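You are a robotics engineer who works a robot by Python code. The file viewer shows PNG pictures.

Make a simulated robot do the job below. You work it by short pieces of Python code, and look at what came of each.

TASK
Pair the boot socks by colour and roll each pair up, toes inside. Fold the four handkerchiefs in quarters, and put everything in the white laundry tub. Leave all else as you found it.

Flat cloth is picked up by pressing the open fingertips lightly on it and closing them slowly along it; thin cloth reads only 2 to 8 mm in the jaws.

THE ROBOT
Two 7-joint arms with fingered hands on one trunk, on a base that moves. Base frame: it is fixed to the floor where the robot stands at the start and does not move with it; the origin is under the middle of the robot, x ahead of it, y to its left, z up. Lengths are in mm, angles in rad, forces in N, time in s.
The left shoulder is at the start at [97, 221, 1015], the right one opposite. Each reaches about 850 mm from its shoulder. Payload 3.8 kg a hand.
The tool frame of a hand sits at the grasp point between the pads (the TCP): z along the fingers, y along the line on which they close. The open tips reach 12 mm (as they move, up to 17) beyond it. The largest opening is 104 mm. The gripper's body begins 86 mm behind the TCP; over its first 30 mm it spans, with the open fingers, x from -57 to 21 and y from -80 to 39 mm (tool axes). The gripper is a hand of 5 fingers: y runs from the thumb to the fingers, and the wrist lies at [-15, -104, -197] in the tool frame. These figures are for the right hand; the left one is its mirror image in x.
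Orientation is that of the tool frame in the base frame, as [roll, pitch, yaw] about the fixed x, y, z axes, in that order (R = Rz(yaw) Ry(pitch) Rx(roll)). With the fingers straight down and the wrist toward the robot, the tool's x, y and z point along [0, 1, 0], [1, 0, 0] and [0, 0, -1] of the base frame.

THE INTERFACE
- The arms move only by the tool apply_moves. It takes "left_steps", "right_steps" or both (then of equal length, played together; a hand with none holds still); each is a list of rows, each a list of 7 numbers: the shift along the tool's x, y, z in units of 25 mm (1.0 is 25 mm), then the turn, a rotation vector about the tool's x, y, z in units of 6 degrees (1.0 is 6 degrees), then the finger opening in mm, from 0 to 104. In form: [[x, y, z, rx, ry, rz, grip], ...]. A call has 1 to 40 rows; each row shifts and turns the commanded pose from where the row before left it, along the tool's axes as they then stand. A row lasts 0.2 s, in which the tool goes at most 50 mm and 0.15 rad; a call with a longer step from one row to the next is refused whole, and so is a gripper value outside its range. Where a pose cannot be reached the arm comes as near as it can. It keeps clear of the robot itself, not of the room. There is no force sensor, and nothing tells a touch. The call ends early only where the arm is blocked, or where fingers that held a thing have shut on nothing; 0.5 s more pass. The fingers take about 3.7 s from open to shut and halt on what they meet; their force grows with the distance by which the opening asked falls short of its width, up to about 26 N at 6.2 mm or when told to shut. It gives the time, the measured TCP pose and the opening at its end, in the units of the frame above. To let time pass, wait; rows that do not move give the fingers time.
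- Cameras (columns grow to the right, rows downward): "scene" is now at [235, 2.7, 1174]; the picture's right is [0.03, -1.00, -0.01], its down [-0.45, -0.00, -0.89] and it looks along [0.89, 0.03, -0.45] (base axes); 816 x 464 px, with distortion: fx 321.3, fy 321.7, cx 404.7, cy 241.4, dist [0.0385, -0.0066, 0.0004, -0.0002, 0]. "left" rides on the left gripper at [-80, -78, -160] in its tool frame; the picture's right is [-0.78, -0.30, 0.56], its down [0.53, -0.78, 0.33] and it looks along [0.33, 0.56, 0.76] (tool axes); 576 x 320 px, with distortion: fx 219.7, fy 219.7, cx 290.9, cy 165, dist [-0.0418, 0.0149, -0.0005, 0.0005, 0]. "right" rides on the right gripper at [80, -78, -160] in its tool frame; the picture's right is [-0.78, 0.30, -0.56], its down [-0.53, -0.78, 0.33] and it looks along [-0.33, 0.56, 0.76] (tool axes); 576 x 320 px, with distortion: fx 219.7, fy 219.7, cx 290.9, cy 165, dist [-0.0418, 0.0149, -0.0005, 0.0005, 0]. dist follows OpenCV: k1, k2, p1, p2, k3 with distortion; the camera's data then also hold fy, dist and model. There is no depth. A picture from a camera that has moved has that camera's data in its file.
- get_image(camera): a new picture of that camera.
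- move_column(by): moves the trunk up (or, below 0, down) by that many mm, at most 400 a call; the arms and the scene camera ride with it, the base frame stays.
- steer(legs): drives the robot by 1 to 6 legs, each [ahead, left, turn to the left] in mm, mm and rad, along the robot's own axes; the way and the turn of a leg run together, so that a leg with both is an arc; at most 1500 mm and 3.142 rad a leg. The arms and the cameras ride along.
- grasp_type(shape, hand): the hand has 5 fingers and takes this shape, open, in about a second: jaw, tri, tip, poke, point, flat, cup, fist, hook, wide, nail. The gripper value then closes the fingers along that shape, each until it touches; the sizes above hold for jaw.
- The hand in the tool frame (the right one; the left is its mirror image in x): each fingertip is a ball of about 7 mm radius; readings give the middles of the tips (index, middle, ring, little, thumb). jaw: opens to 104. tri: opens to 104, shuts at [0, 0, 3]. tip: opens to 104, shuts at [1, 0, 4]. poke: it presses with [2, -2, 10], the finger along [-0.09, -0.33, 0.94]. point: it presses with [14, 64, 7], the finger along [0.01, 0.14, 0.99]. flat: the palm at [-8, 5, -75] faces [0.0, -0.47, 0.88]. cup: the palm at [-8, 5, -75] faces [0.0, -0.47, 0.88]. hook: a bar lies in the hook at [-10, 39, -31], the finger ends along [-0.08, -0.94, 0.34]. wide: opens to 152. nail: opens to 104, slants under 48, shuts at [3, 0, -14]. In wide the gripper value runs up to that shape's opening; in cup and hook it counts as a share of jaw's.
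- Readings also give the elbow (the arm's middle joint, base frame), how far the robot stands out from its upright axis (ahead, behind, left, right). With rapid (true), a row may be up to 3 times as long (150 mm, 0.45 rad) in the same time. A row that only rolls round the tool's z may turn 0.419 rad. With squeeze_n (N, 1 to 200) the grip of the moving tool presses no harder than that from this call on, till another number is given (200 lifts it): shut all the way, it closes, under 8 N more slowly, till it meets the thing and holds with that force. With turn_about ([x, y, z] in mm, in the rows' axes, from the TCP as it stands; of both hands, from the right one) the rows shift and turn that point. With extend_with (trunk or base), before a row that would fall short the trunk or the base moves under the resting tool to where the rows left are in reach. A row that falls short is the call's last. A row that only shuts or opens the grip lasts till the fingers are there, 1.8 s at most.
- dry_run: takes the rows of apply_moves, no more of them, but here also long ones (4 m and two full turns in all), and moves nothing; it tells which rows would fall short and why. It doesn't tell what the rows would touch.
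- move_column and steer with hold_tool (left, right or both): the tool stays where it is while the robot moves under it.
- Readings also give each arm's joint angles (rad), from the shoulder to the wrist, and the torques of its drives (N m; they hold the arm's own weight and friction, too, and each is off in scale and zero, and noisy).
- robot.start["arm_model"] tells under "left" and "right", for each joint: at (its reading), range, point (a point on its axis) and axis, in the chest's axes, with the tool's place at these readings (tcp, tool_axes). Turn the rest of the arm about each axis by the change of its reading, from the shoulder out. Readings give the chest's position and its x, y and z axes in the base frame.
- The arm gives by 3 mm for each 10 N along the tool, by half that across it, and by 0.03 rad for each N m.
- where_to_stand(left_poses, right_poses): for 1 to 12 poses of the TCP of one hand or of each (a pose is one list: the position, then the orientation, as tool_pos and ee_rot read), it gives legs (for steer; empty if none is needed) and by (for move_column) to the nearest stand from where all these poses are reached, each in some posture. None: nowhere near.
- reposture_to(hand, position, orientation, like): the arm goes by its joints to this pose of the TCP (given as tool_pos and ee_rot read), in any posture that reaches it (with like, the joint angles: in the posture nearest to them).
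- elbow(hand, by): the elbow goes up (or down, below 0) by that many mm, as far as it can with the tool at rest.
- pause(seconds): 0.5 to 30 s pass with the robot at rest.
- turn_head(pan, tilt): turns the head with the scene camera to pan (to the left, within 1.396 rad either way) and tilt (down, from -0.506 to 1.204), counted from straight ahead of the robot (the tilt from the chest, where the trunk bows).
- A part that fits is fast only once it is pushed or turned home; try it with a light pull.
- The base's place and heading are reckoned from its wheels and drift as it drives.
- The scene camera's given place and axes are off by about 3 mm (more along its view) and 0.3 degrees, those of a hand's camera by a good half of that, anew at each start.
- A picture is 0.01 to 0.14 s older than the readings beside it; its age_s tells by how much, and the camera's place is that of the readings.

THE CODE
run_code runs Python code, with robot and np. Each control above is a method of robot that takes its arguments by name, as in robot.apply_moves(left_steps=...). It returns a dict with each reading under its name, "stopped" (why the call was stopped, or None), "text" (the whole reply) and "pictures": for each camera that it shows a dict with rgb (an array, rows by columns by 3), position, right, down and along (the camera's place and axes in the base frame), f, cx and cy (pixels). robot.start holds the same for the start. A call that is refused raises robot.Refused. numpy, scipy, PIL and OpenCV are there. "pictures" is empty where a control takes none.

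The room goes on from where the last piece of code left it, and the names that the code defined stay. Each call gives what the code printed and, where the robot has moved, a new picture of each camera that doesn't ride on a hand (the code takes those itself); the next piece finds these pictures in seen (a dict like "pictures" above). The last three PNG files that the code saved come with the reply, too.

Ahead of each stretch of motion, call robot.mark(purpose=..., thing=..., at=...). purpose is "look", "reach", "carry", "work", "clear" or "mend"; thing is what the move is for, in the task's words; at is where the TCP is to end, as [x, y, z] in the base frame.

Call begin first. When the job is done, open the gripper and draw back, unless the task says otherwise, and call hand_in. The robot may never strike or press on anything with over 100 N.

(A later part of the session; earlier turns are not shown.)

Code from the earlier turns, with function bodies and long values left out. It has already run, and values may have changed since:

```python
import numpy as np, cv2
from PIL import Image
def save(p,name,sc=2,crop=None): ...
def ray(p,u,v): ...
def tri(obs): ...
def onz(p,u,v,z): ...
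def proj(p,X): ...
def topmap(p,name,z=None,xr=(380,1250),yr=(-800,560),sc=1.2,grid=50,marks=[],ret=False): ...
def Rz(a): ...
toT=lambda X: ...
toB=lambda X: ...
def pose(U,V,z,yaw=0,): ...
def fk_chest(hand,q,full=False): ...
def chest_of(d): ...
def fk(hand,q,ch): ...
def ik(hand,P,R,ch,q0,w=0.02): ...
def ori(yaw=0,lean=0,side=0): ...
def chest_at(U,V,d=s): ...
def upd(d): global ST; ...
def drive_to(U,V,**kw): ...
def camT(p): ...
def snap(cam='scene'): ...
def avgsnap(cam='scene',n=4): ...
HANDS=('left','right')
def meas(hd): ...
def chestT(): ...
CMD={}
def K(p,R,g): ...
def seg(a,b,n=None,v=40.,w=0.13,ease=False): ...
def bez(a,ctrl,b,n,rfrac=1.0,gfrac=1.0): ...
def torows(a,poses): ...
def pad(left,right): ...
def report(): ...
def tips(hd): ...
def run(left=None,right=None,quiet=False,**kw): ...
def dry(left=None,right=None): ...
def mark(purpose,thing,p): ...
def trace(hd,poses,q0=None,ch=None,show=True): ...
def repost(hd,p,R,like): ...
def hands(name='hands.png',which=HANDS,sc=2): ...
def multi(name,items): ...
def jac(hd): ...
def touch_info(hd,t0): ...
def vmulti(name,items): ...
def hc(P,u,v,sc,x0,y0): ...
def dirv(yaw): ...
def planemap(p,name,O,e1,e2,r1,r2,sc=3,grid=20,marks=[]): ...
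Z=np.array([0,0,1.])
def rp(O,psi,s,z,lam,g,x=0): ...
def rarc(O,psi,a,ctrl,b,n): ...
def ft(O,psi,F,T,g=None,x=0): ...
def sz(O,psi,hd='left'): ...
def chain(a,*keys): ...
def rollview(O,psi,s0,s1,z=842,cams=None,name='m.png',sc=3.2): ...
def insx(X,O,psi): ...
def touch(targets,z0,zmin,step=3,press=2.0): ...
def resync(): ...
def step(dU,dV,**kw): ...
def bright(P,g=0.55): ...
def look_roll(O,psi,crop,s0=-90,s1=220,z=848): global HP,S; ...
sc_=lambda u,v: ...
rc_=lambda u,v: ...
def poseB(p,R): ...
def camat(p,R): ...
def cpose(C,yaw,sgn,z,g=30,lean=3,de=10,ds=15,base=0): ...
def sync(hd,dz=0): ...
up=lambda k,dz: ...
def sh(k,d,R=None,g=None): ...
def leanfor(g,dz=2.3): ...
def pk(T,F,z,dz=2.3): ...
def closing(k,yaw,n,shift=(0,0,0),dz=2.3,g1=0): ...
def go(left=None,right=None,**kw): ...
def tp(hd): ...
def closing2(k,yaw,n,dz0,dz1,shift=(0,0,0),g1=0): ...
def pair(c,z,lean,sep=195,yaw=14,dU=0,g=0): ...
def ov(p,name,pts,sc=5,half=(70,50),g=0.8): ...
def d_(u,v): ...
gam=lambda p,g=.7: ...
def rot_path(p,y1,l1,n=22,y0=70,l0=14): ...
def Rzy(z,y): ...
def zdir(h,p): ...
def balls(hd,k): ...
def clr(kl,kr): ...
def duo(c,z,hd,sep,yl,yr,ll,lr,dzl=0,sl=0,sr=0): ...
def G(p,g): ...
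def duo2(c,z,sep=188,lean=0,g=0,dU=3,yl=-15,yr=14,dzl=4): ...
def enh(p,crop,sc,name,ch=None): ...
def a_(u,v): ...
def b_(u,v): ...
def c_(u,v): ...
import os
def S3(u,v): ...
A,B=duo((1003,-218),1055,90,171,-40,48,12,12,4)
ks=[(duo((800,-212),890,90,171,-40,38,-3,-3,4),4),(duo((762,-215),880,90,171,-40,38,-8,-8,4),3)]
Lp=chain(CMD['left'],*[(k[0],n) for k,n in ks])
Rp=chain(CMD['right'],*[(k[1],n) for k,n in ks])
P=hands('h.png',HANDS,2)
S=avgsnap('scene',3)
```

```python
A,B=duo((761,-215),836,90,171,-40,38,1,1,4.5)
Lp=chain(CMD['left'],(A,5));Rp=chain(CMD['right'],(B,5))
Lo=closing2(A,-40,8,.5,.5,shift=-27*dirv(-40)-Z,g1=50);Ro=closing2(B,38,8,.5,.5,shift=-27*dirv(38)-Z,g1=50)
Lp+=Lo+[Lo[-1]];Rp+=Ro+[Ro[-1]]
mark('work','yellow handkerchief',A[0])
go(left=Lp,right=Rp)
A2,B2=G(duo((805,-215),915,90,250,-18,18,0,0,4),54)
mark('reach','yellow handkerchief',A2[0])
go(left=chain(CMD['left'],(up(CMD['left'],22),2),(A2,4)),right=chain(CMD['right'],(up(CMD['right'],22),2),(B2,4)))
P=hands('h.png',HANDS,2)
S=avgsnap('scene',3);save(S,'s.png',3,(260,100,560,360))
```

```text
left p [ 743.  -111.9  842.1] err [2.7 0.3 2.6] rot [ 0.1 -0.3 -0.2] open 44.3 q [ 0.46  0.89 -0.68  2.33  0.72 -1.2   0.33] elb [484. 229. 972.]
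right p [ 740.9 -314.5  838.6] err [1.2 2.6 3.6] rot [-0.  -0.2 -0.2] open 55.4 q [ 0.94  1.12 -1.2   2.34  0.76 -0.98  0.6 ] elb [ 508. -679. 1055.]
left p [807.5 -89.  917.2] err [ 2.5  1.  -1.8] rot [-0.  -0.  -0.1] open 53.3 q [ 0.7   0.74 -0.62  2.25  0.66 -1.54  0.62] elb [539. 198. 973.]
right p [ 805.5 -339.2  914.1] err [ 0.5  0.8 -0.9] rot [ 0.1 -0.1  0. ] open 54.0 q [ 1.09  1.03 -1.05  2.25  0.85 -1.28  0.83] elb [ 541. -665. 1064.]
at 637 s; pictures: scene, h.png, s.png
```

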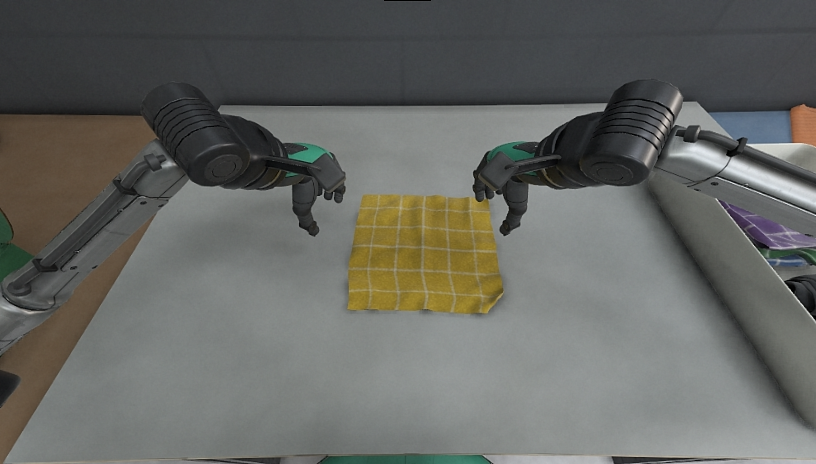

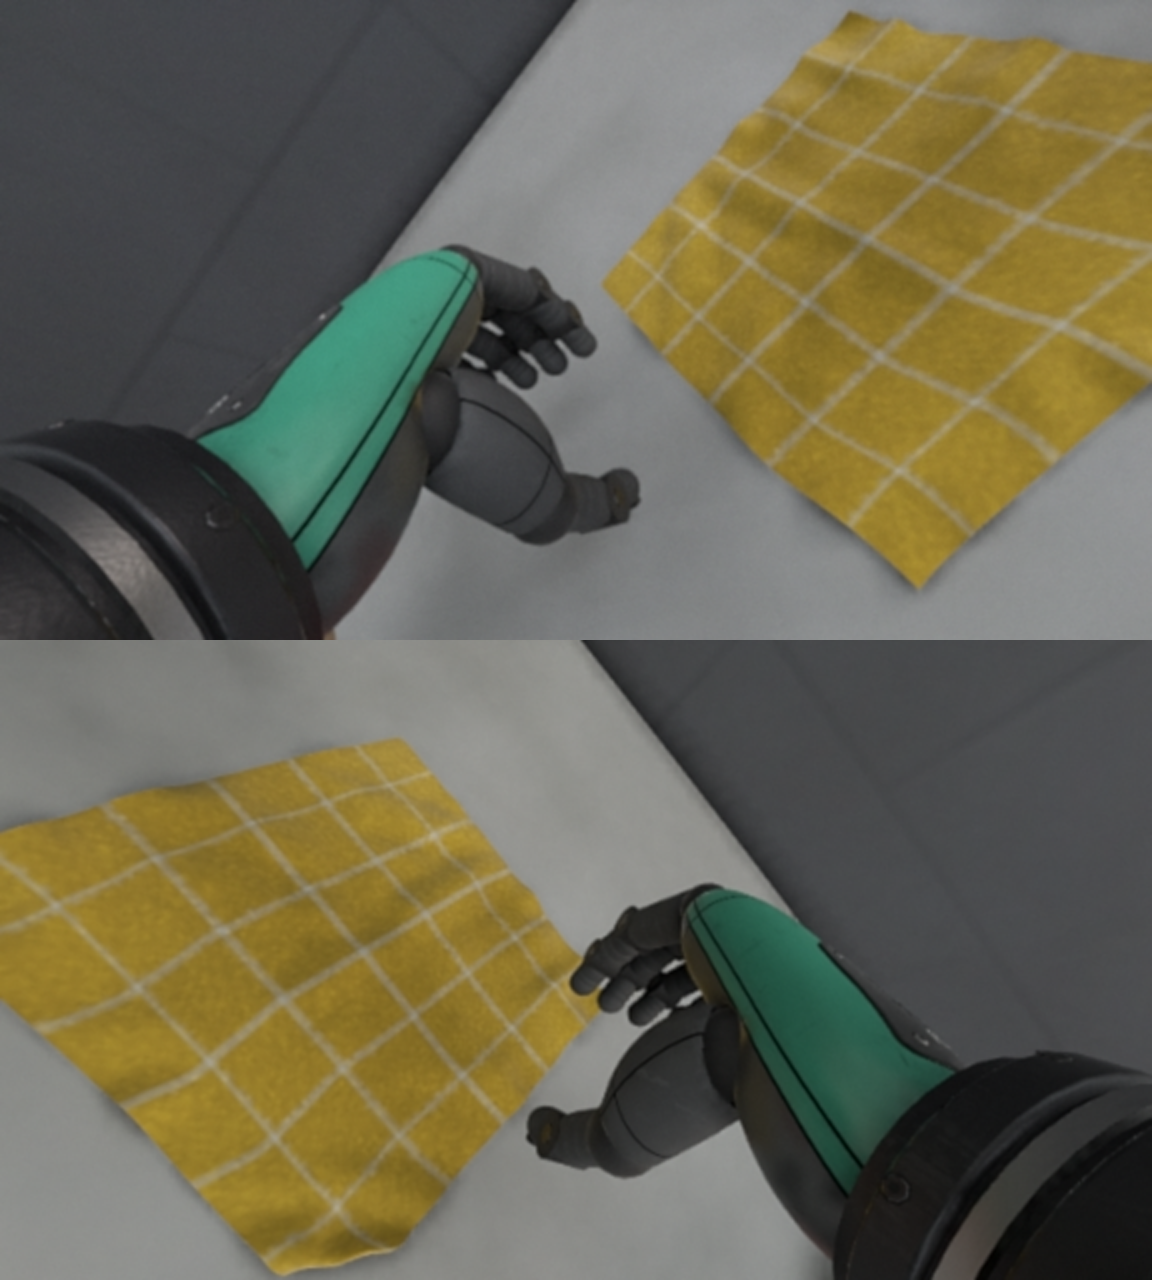

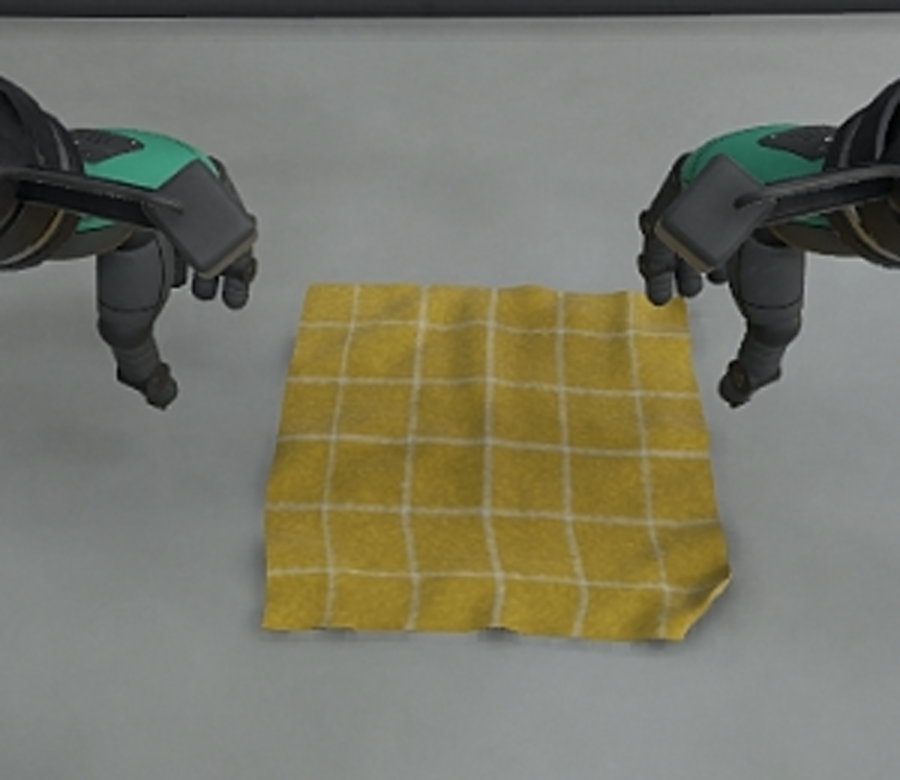

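```python
a,_,_=topmap(P['left'],'',z=831,xr=(660,980),yr=(-380,-70),sc=3,ret=True)
topmap(P['left'],'tl.png',z=831,xr=(660,980),yr=(-380,-70),sc=2.8,grid=20)
topmap(P['right'],'tr.png',z=828,xr=(660,980),yr=(-380,-70),sc=2.8,grid=20)
Image.fromarray(np.hstack([np.array(Image.open('tl.png')),np.array(Image.open('tr.png'))])).save('t.png')
os.remove('tl.png');os.remove('tr.png')
```

```text
at 637 s; pictures: t.png
```

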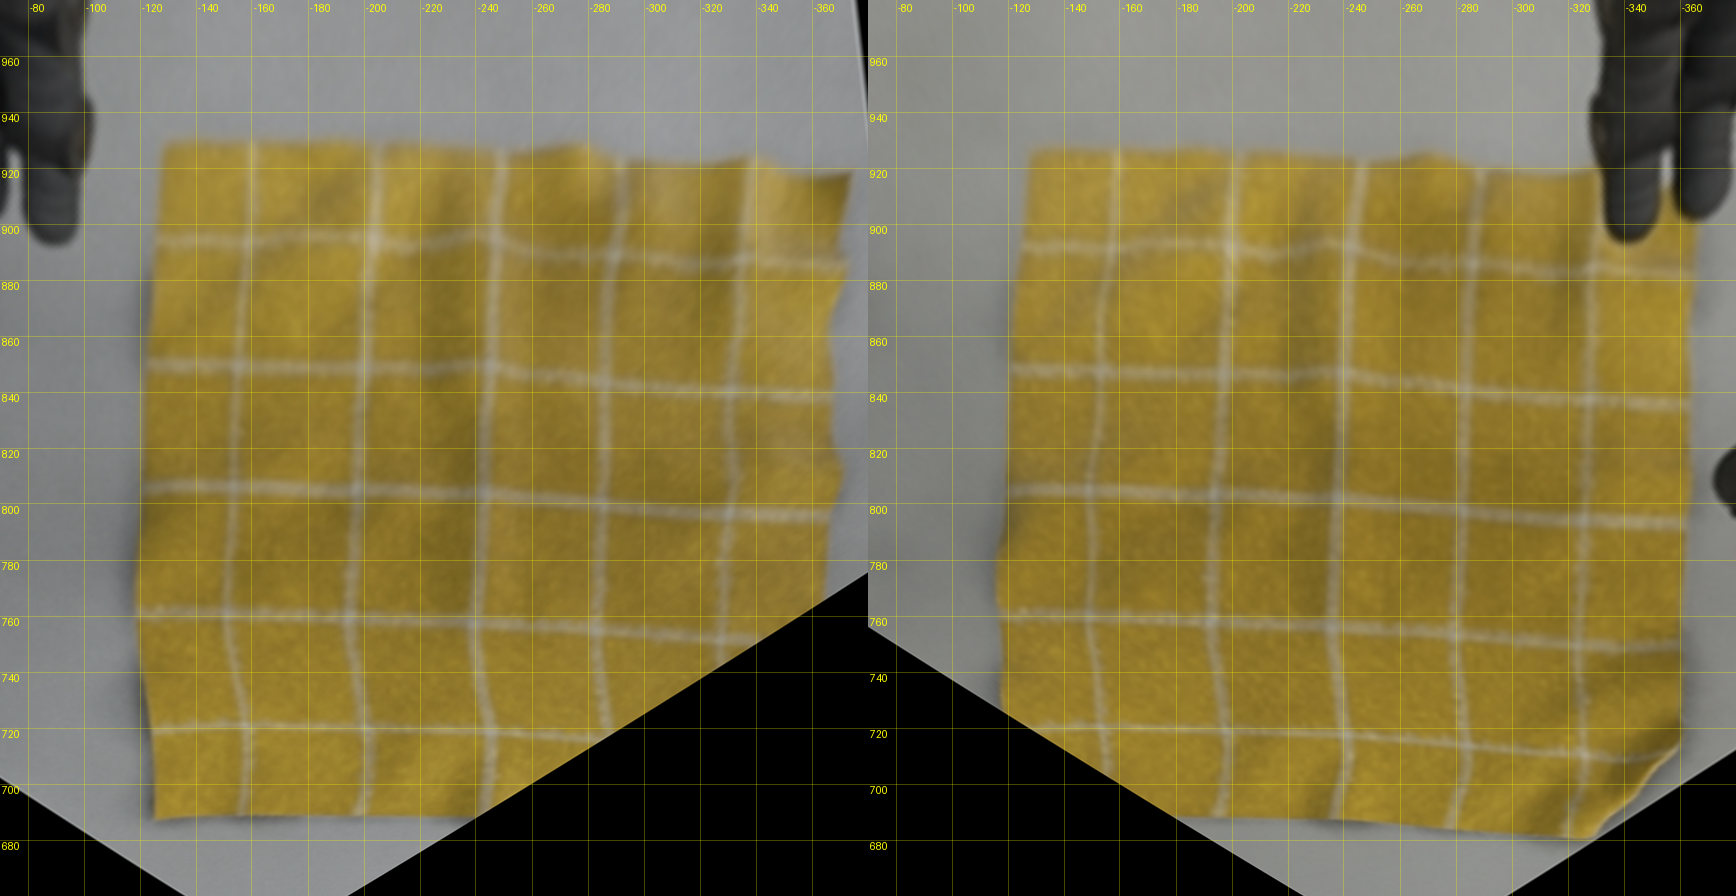

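```python
yl,yr=-16,10
gl=K((806,-147,838.5),ori(yl,leanfor(50,.5)),50);gr=K((793.7,-338,833.3),ori(yr,leanfor(50,-.6)),50)
print(clr(gl,gr))
Lp=chain(CMD['left'],(up(gl,24),4),(up(gl,6),2),(gl,2));Rp=chain(CMD['right'],(up(gr,24),4),(up(gr,6),2),(gr,2))
Rc=closing2(gr,yr,8,-.6,0,g1=18)
Lc=closing2(gl,yl,8,.5,.9,g1=18)
Rp+=Rc+[Rc[-1]]*3
Lp+=[Lp[-1]]*3+Lc
mark('reach','yellow handkerchief',gl[0])
go(left=Lp,right=Rp)
P=hands('h.png',HANDS,2)
```

```text
(np.float64(6.624876827519316), 0, 0)
left p [ 808.4 -147.7  840.5] err [ 2.4 -0.7  2. ] rot [-0.4 -0.7 -0.3] open 20.5 q [ 0.62  0.6  -0.82  2.14  0.36 -1.42  0.73] elb [533. 162. 937.]
right p [ 795.6 -337.1  837.1] err [1.9 0.9 3.8] rot [ 0.2 -0.7  0.3] open 14.8 q [ 0.96  1.   -1.18  2.23  0.55 -1.24  1.05] elb [ 534. -659. 1036.]
at 642 s; pictures: scene, h.png
```

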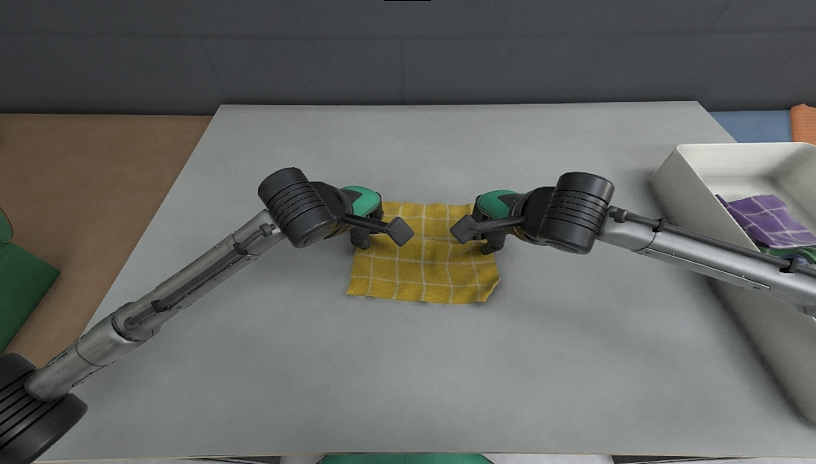

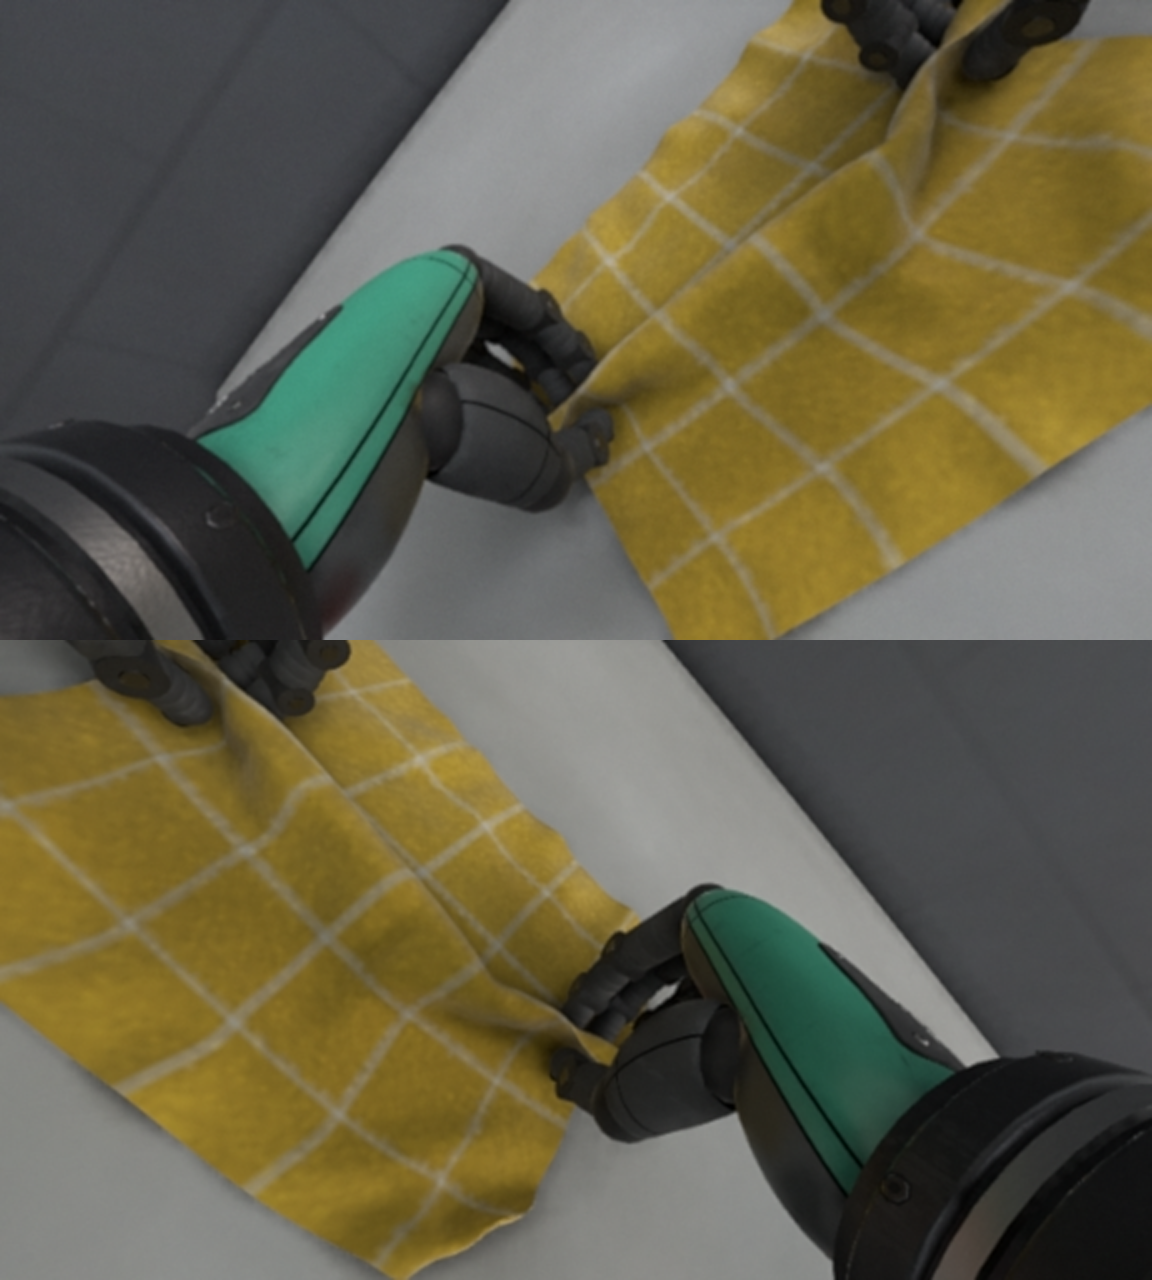

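```python
Rc=closing2(CMD['right'],yr,5,0,.3,g1=0);Lc=closing2(CMD['left'],yl,5,.9,1.2,g1=0)
go(left=Lc+[Lc[-1]]*3,right=Rc+[Rc[-1]]*3)
A,B=duo2((880,-214),975,190,8,yl=-14,yr=12)
a,b=CMD['left'],CMD['right']
Lp=chain(a,(up(a,10),2),(up(a,40),2),(A,7));Rp=chain(b,(up(b,10),2),(up(b,40),2),(B,7))
print([round(clr(x,y)[0]) for x,y in zip(Lp,Rp)])
mark('work','yellow handkerchief',A[0])
go(left=Lp,right=Rp)
P=hands('h.png',HANDS,2)
S=avgsnap('scene',3);save(S,'s.png',3,(260,40,560,300))
```

```text
left p [ 808.2 -148.   840.8] err [ 2.2 -1.   2.3] rot [-0.3 -0.4 -0.4] open 10.4 q [ 0.61  0.61 -0.82  2.16  0.33 -1.4   0.73] elb [529. 164. 936.]
right p [ 795.5 -336.9  837.2] err [1.8 1.1 3.9] rot [ 0.3 -1.  -0. ] open 7.6 q [ 0.95  1.   -1.18  2.24  0.52 -1.23  1.07] elb [ 531. -660. 1035.]
[9, 9, 9, 9, 10, 11, 12, 13, 14, 15, 15]
left p [ 885.1 -118.7  977.4] err [ 2.1  0.3 -1.6] rot [-0.2 -0.1 -0.2] open 10.1 q [ 0.9   0.55 -0.65  2.05  0.55 -1.55  0.61] elb [594. 151. 983.]
right p [ 877.7 -308.3  974.3] err [ 0.7  0.7 -0.7] rot [-0.1 -0.2  0.2] open 6.8 q [ 1.23  0.82 -1.04  2.08  0.74 -1.37  0.89] elb [ 593. -625. 1065.]
at 647 s; pictures: scene, h.png, s.png
```

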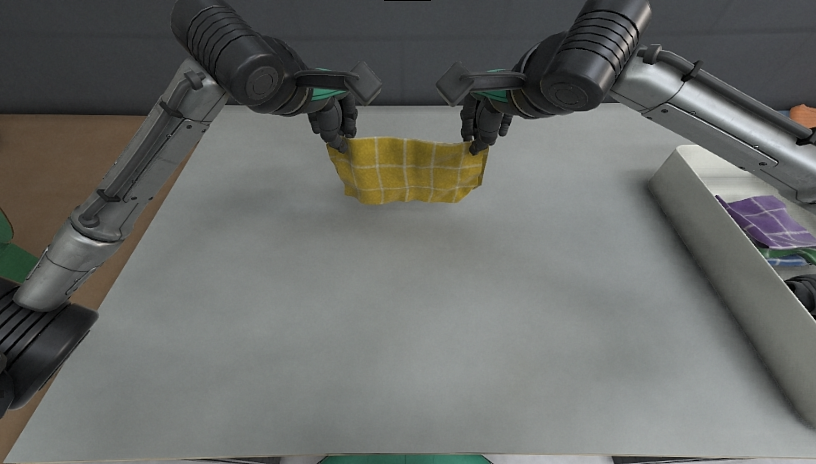

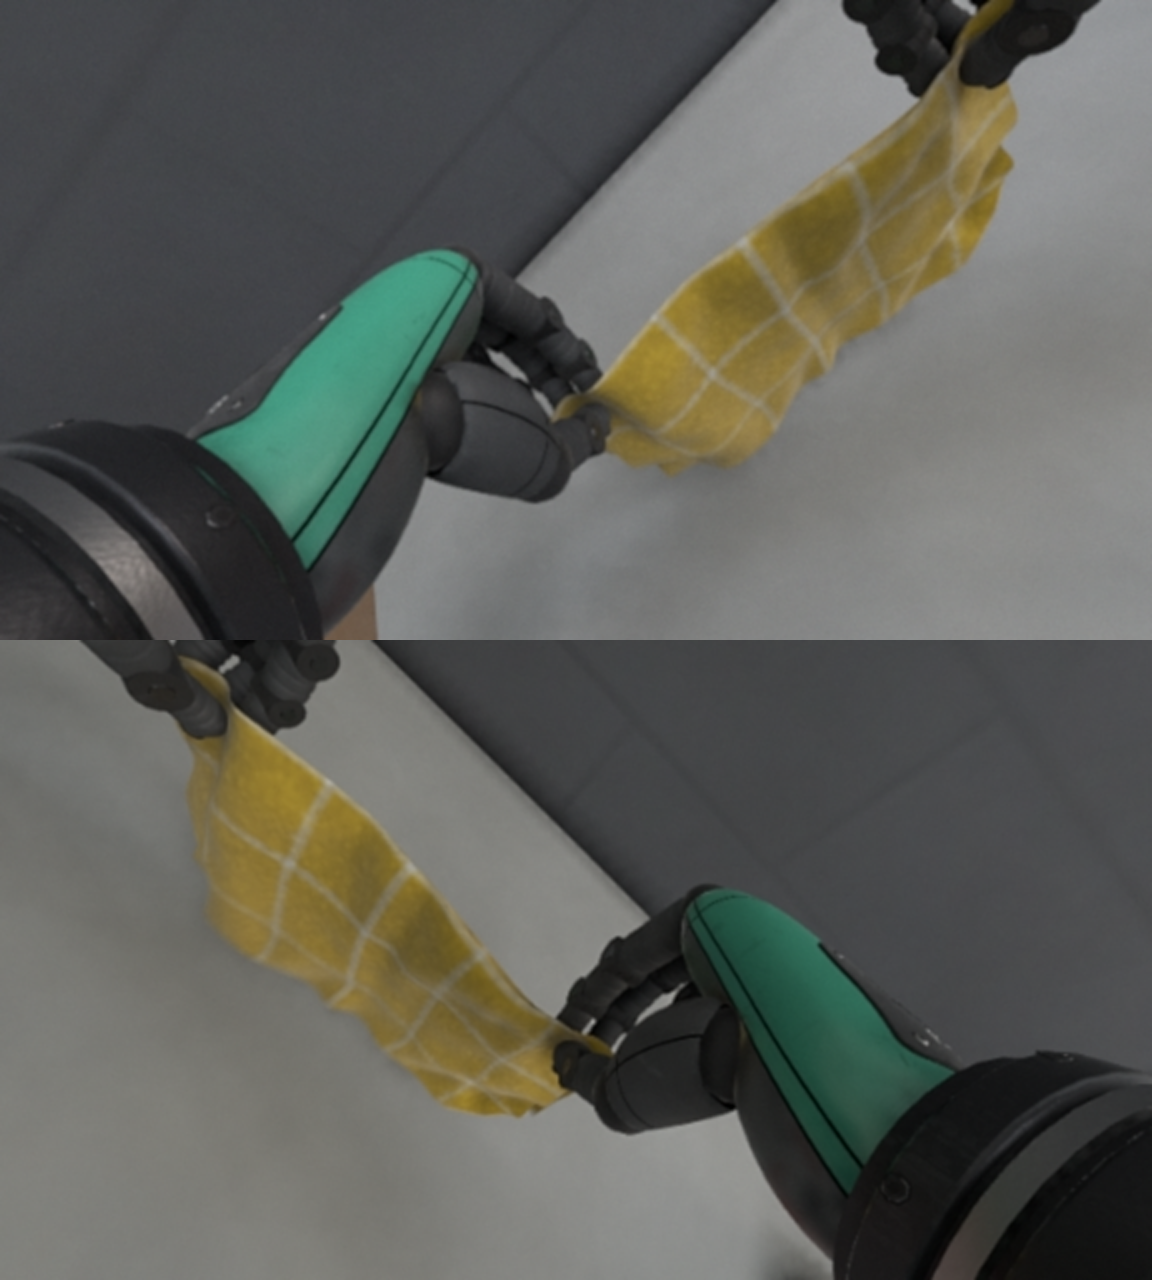

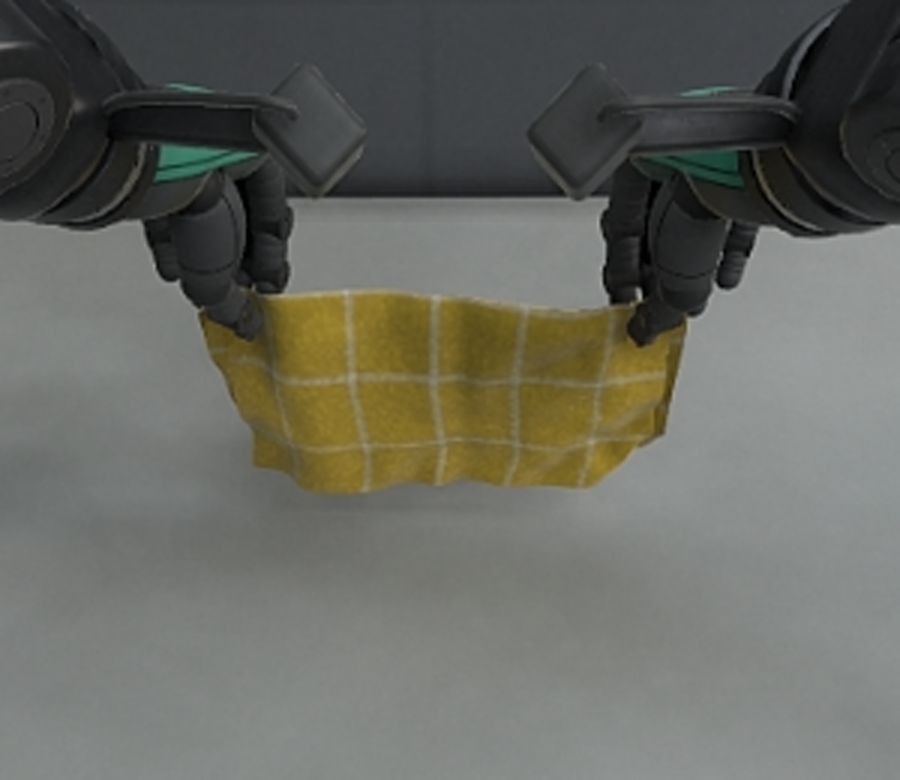

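```python
S=avgsnap('scene',8);PL=avgsnap('left',8);PR=avgsnap('right',8)
enh(S,(430,125,510,215),11,'e1.png')
enh(PL,(440,20,530,150),8,'e2.png')
enh(PR,(180,170,320,250),8,'e3.png')
```

```text
at 649 s; pictures: e1.png, e2.png, e3.png
```

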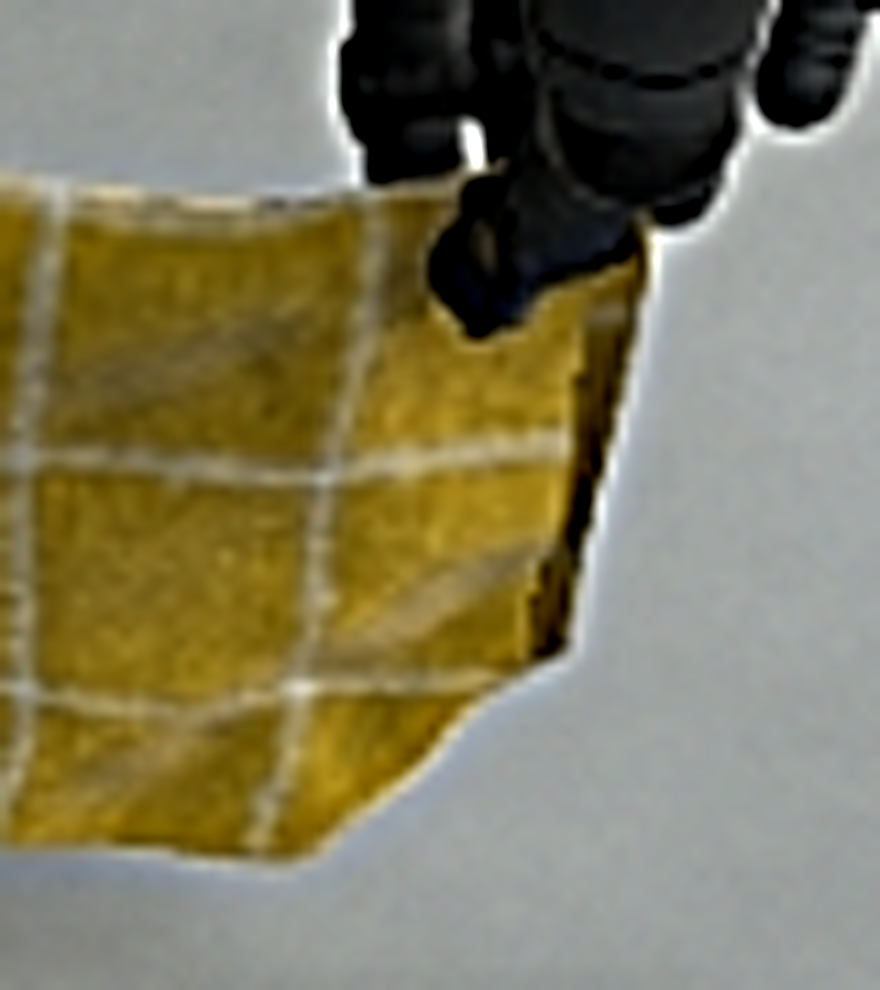

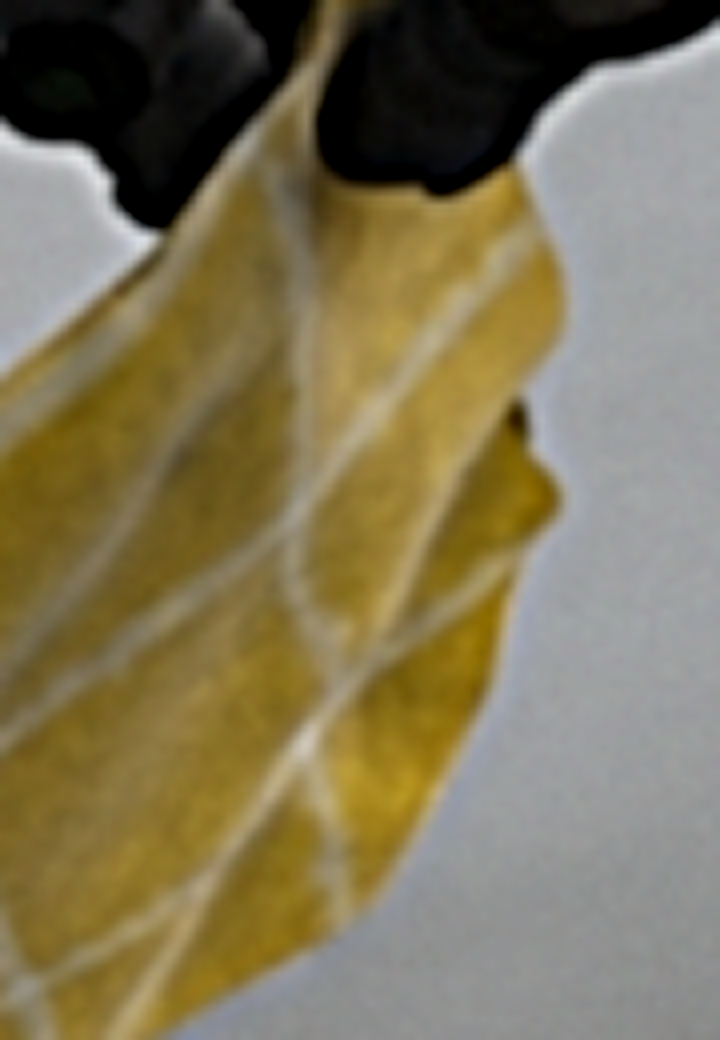

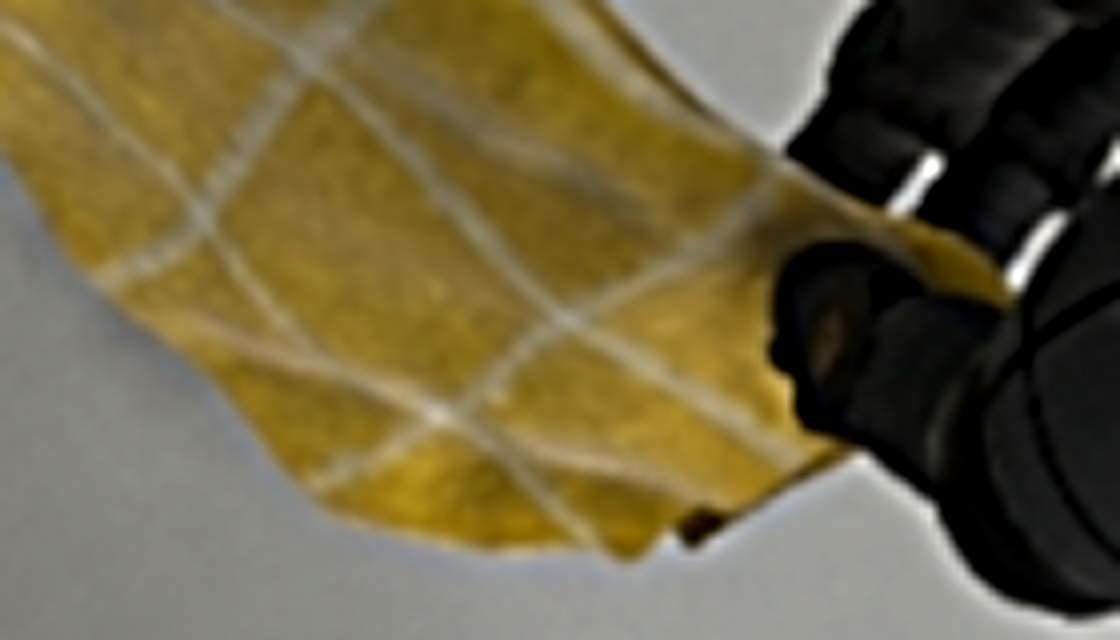

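```python
ks=[duo2((885,-214),1010,186,8,yl=-17,yr=16),duo2((890,-214),1125,184,8,yl=-18,yr=17),duo2((895,-214),985,184,8,yl=-18,yr=17)]
ks+=[ks[-1]]*3
Lp=[k[0] for k in ks];Rp=[k[1] for k in ks]
print([round(clr(x,y)[0]) for x,y in zip(Lp,Rp)])
mark('mend','yellow handkerchief',Lp[-1][0])
go(left=Lp,right=Rp,rapid=True)
P=hands('h.png',HANDS,2)
S=avgsnap('scene',3);save(S,'s.png',3,(260,40,560,300))
```

```text
[26, 28, 28, 28, 28, 28]
left p [ 900.6 -121.9  987.2] err [ 2.6  0.1 -1.8] rot [-0.2 -0.2 -0.1] open 10.1 q [ 0.94  0.53 -0.63  1.98  0.61 -1.52  0.52] elb [602. 146. 989.]
right p [ 892.  -305.3  984.2] err [ 0.   0.7 -0.8] rot [ 0.  -0.2  0.2] open 6.8 q [ 1.26  0.81 -1.03  2.01  0.83 -1.3   0.77] elb [ 598. -623. 1071.]
at 651 s; pictures: scene, h.png, s.png
```

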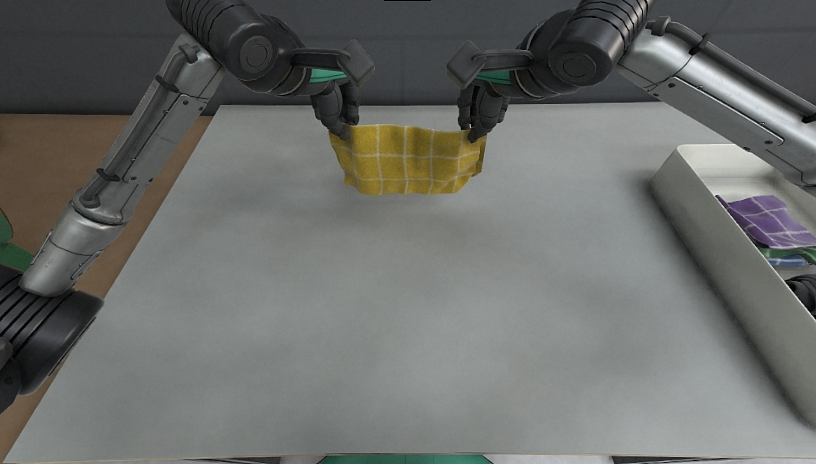

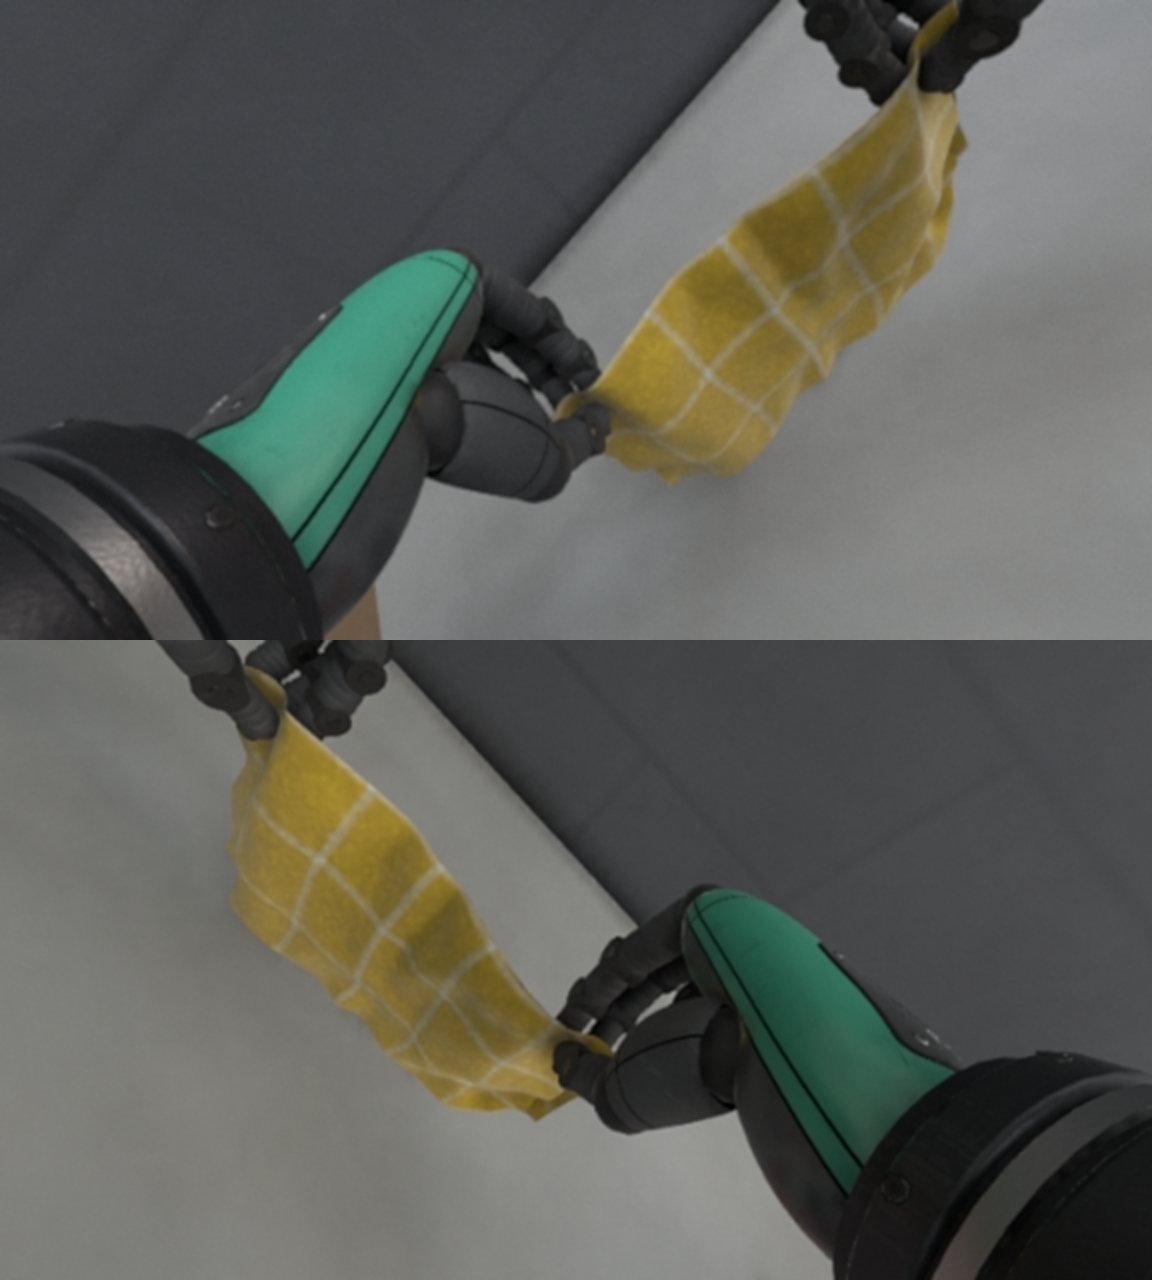

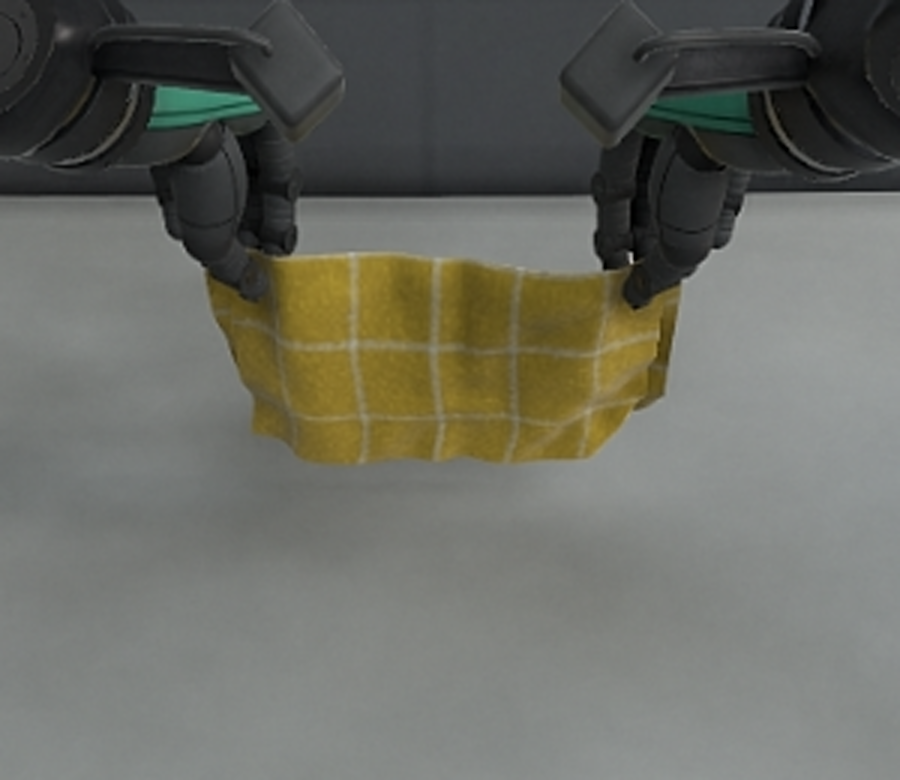

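```python
S=avgsnap('scene',8);PL=avgsnap('left',8);PR=avgsnap('right',8)
enh(S,(430,115,510,205),11,'e1.png')
enh(PL,(420,20,510,150),8,'e2.png')
enh(PR,(180,170,320,250),8,'e3.png')
def S3(u,v):return (S,260+u/3,40+v/3)
for nm,obs in [('n5',[S3(583,457),(PL,932/2,265/2),(PR,445/2,(1105-640)/2)]),
               ('farc',[S3(665,398),(PL,967/2,145/2),(PR,540/2,(1120-640)/2)]),
               ('nmid',[S3(438,461),(PL,826/2,372/2),(PR,337/2,(1003-640)/2)])]:
    X,e=tri(obs);print(nm,X.round(),e)
```

```text
n5 [ 884. -295.  877.] [0.5, 1.4, 1.6]
farc [ 899. -339.  912.] [2.7, 3.5, 1.9]
nmid [ 882. -212.  879.] [1.4, 3.1, 1.8]
at 652 s; pictures: e1.png, e2.png, e3.png
```

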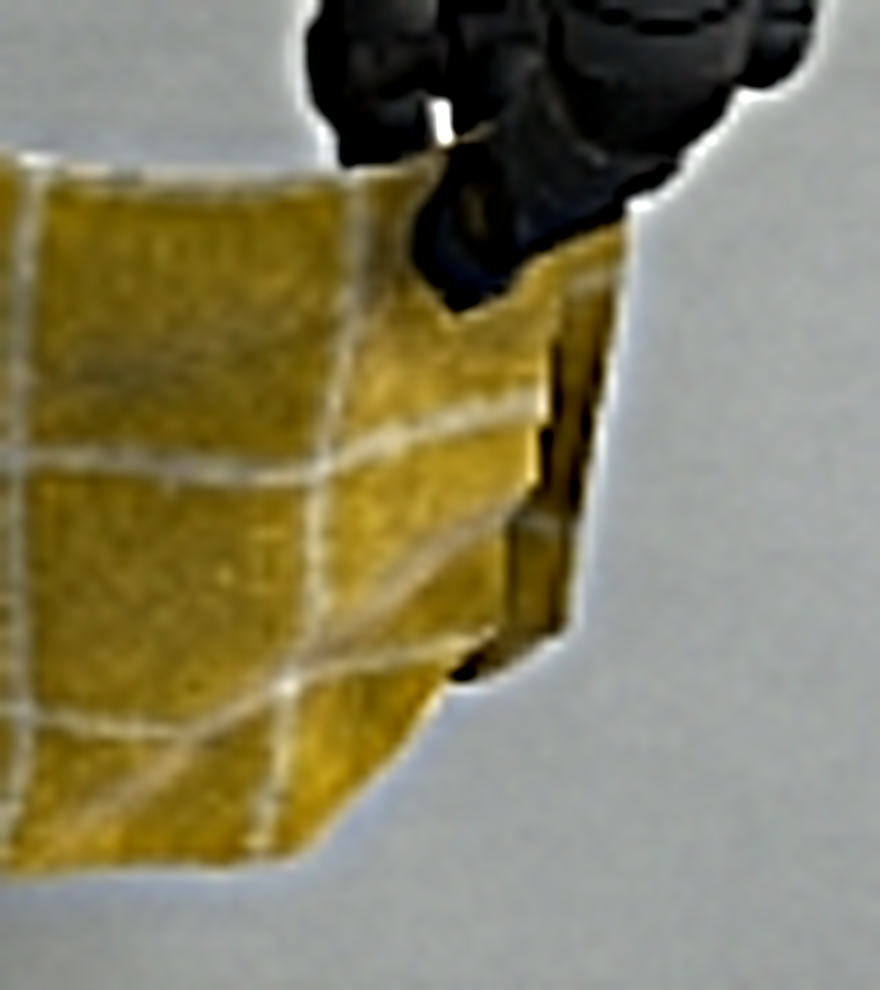

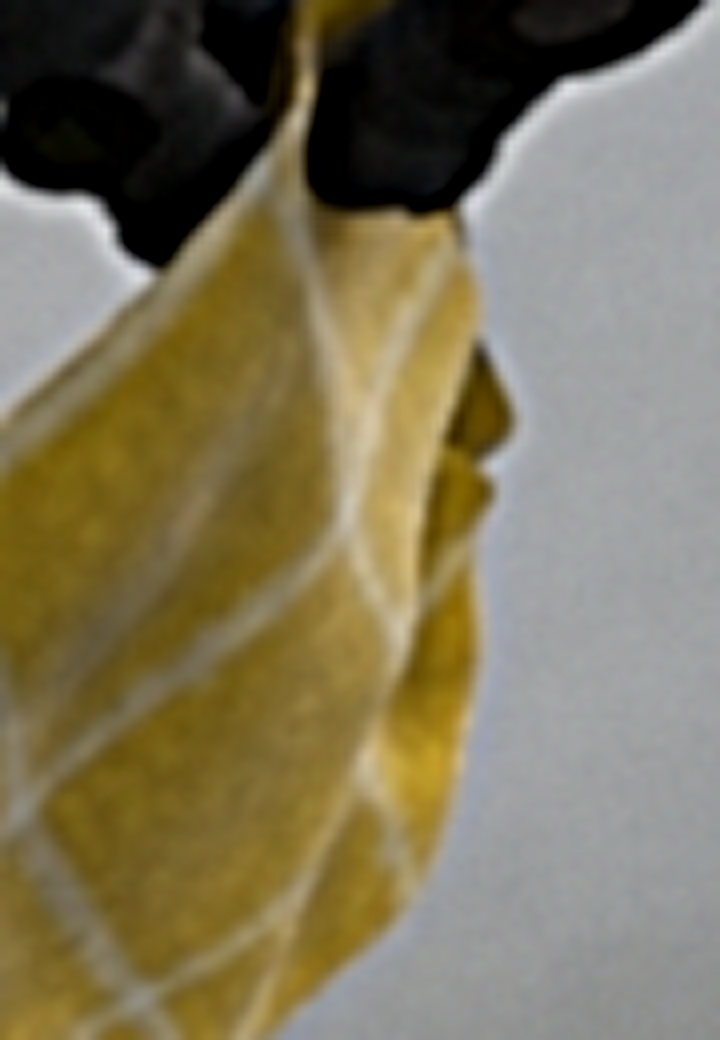

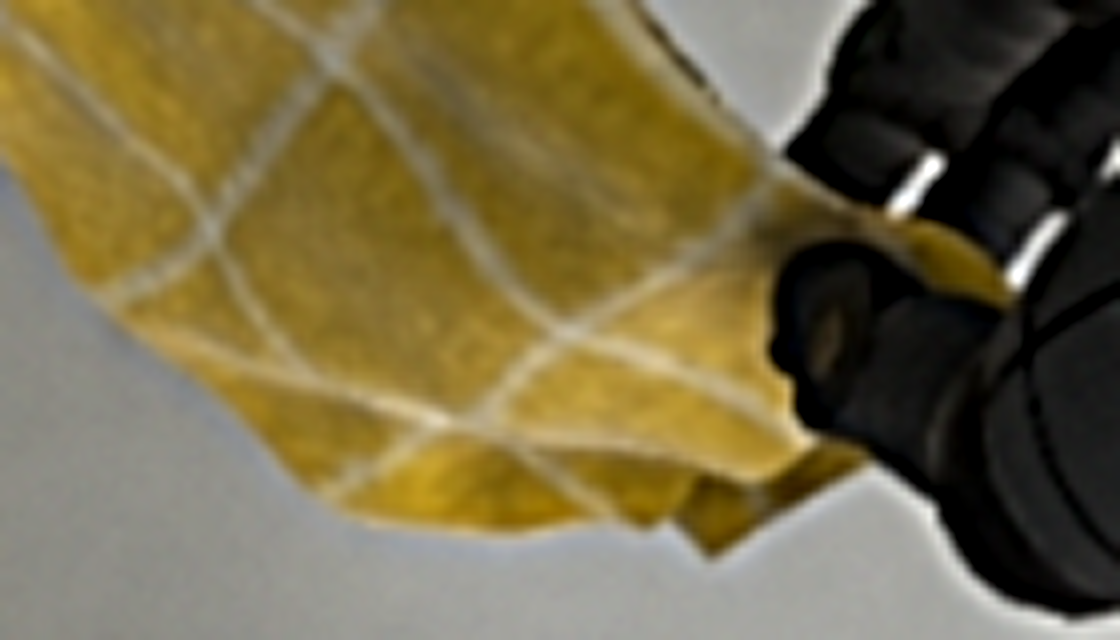

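```python
ks=[(duo2((950,-214),958,189,5,yl=-15,yr=14),4),(duo2((950,-214),938,189,5,yl=-15,yr=14),3),(duo2((950,-214),916,189,5,yl=-15,yr=14),4)]
Lp=chain(CMD['left'],*[(k[0],n) for k,n in ks]);Rp=chain(CMD['right'],*[(k[1],n) for k,n in ks])
print([round(clr(x,y)[0]) for x,y in zip(Lp,Rp)])
mark('mend','yellow handkerchief',Lp[-1][0])
go(left=Lp,right=Rp)
P=hands('h.png',HANDS,2)
S=avgsnap('scene',5);save(S,'s.png',4,(300,90,530,260))
```

```text
[25, 22, 19, 16, 16, 16, 16, 16, 16, 16, 16]
left p [ 954.8 -119.4  918.4] err [ 1.8  0.1 -1.6] rot [ 0.1 -0.3 -0.1] open 10.1 q [ 0.94  0.45 -0.7   1.7   0.53 -1.36  0.47] elb [608. 123. 980.]
right p [ 948.2 -308.   916. ] err [1.2 0.5 0. ] rot [ 0.  -0.3  0.1] open 6.8 q [ 1.21  0.68 -1.09  1.73  0.74 -1.19  0.71] elb [ 614. -591. 1048.]
at 655 s; pictures: scene, h.png, s.png
```

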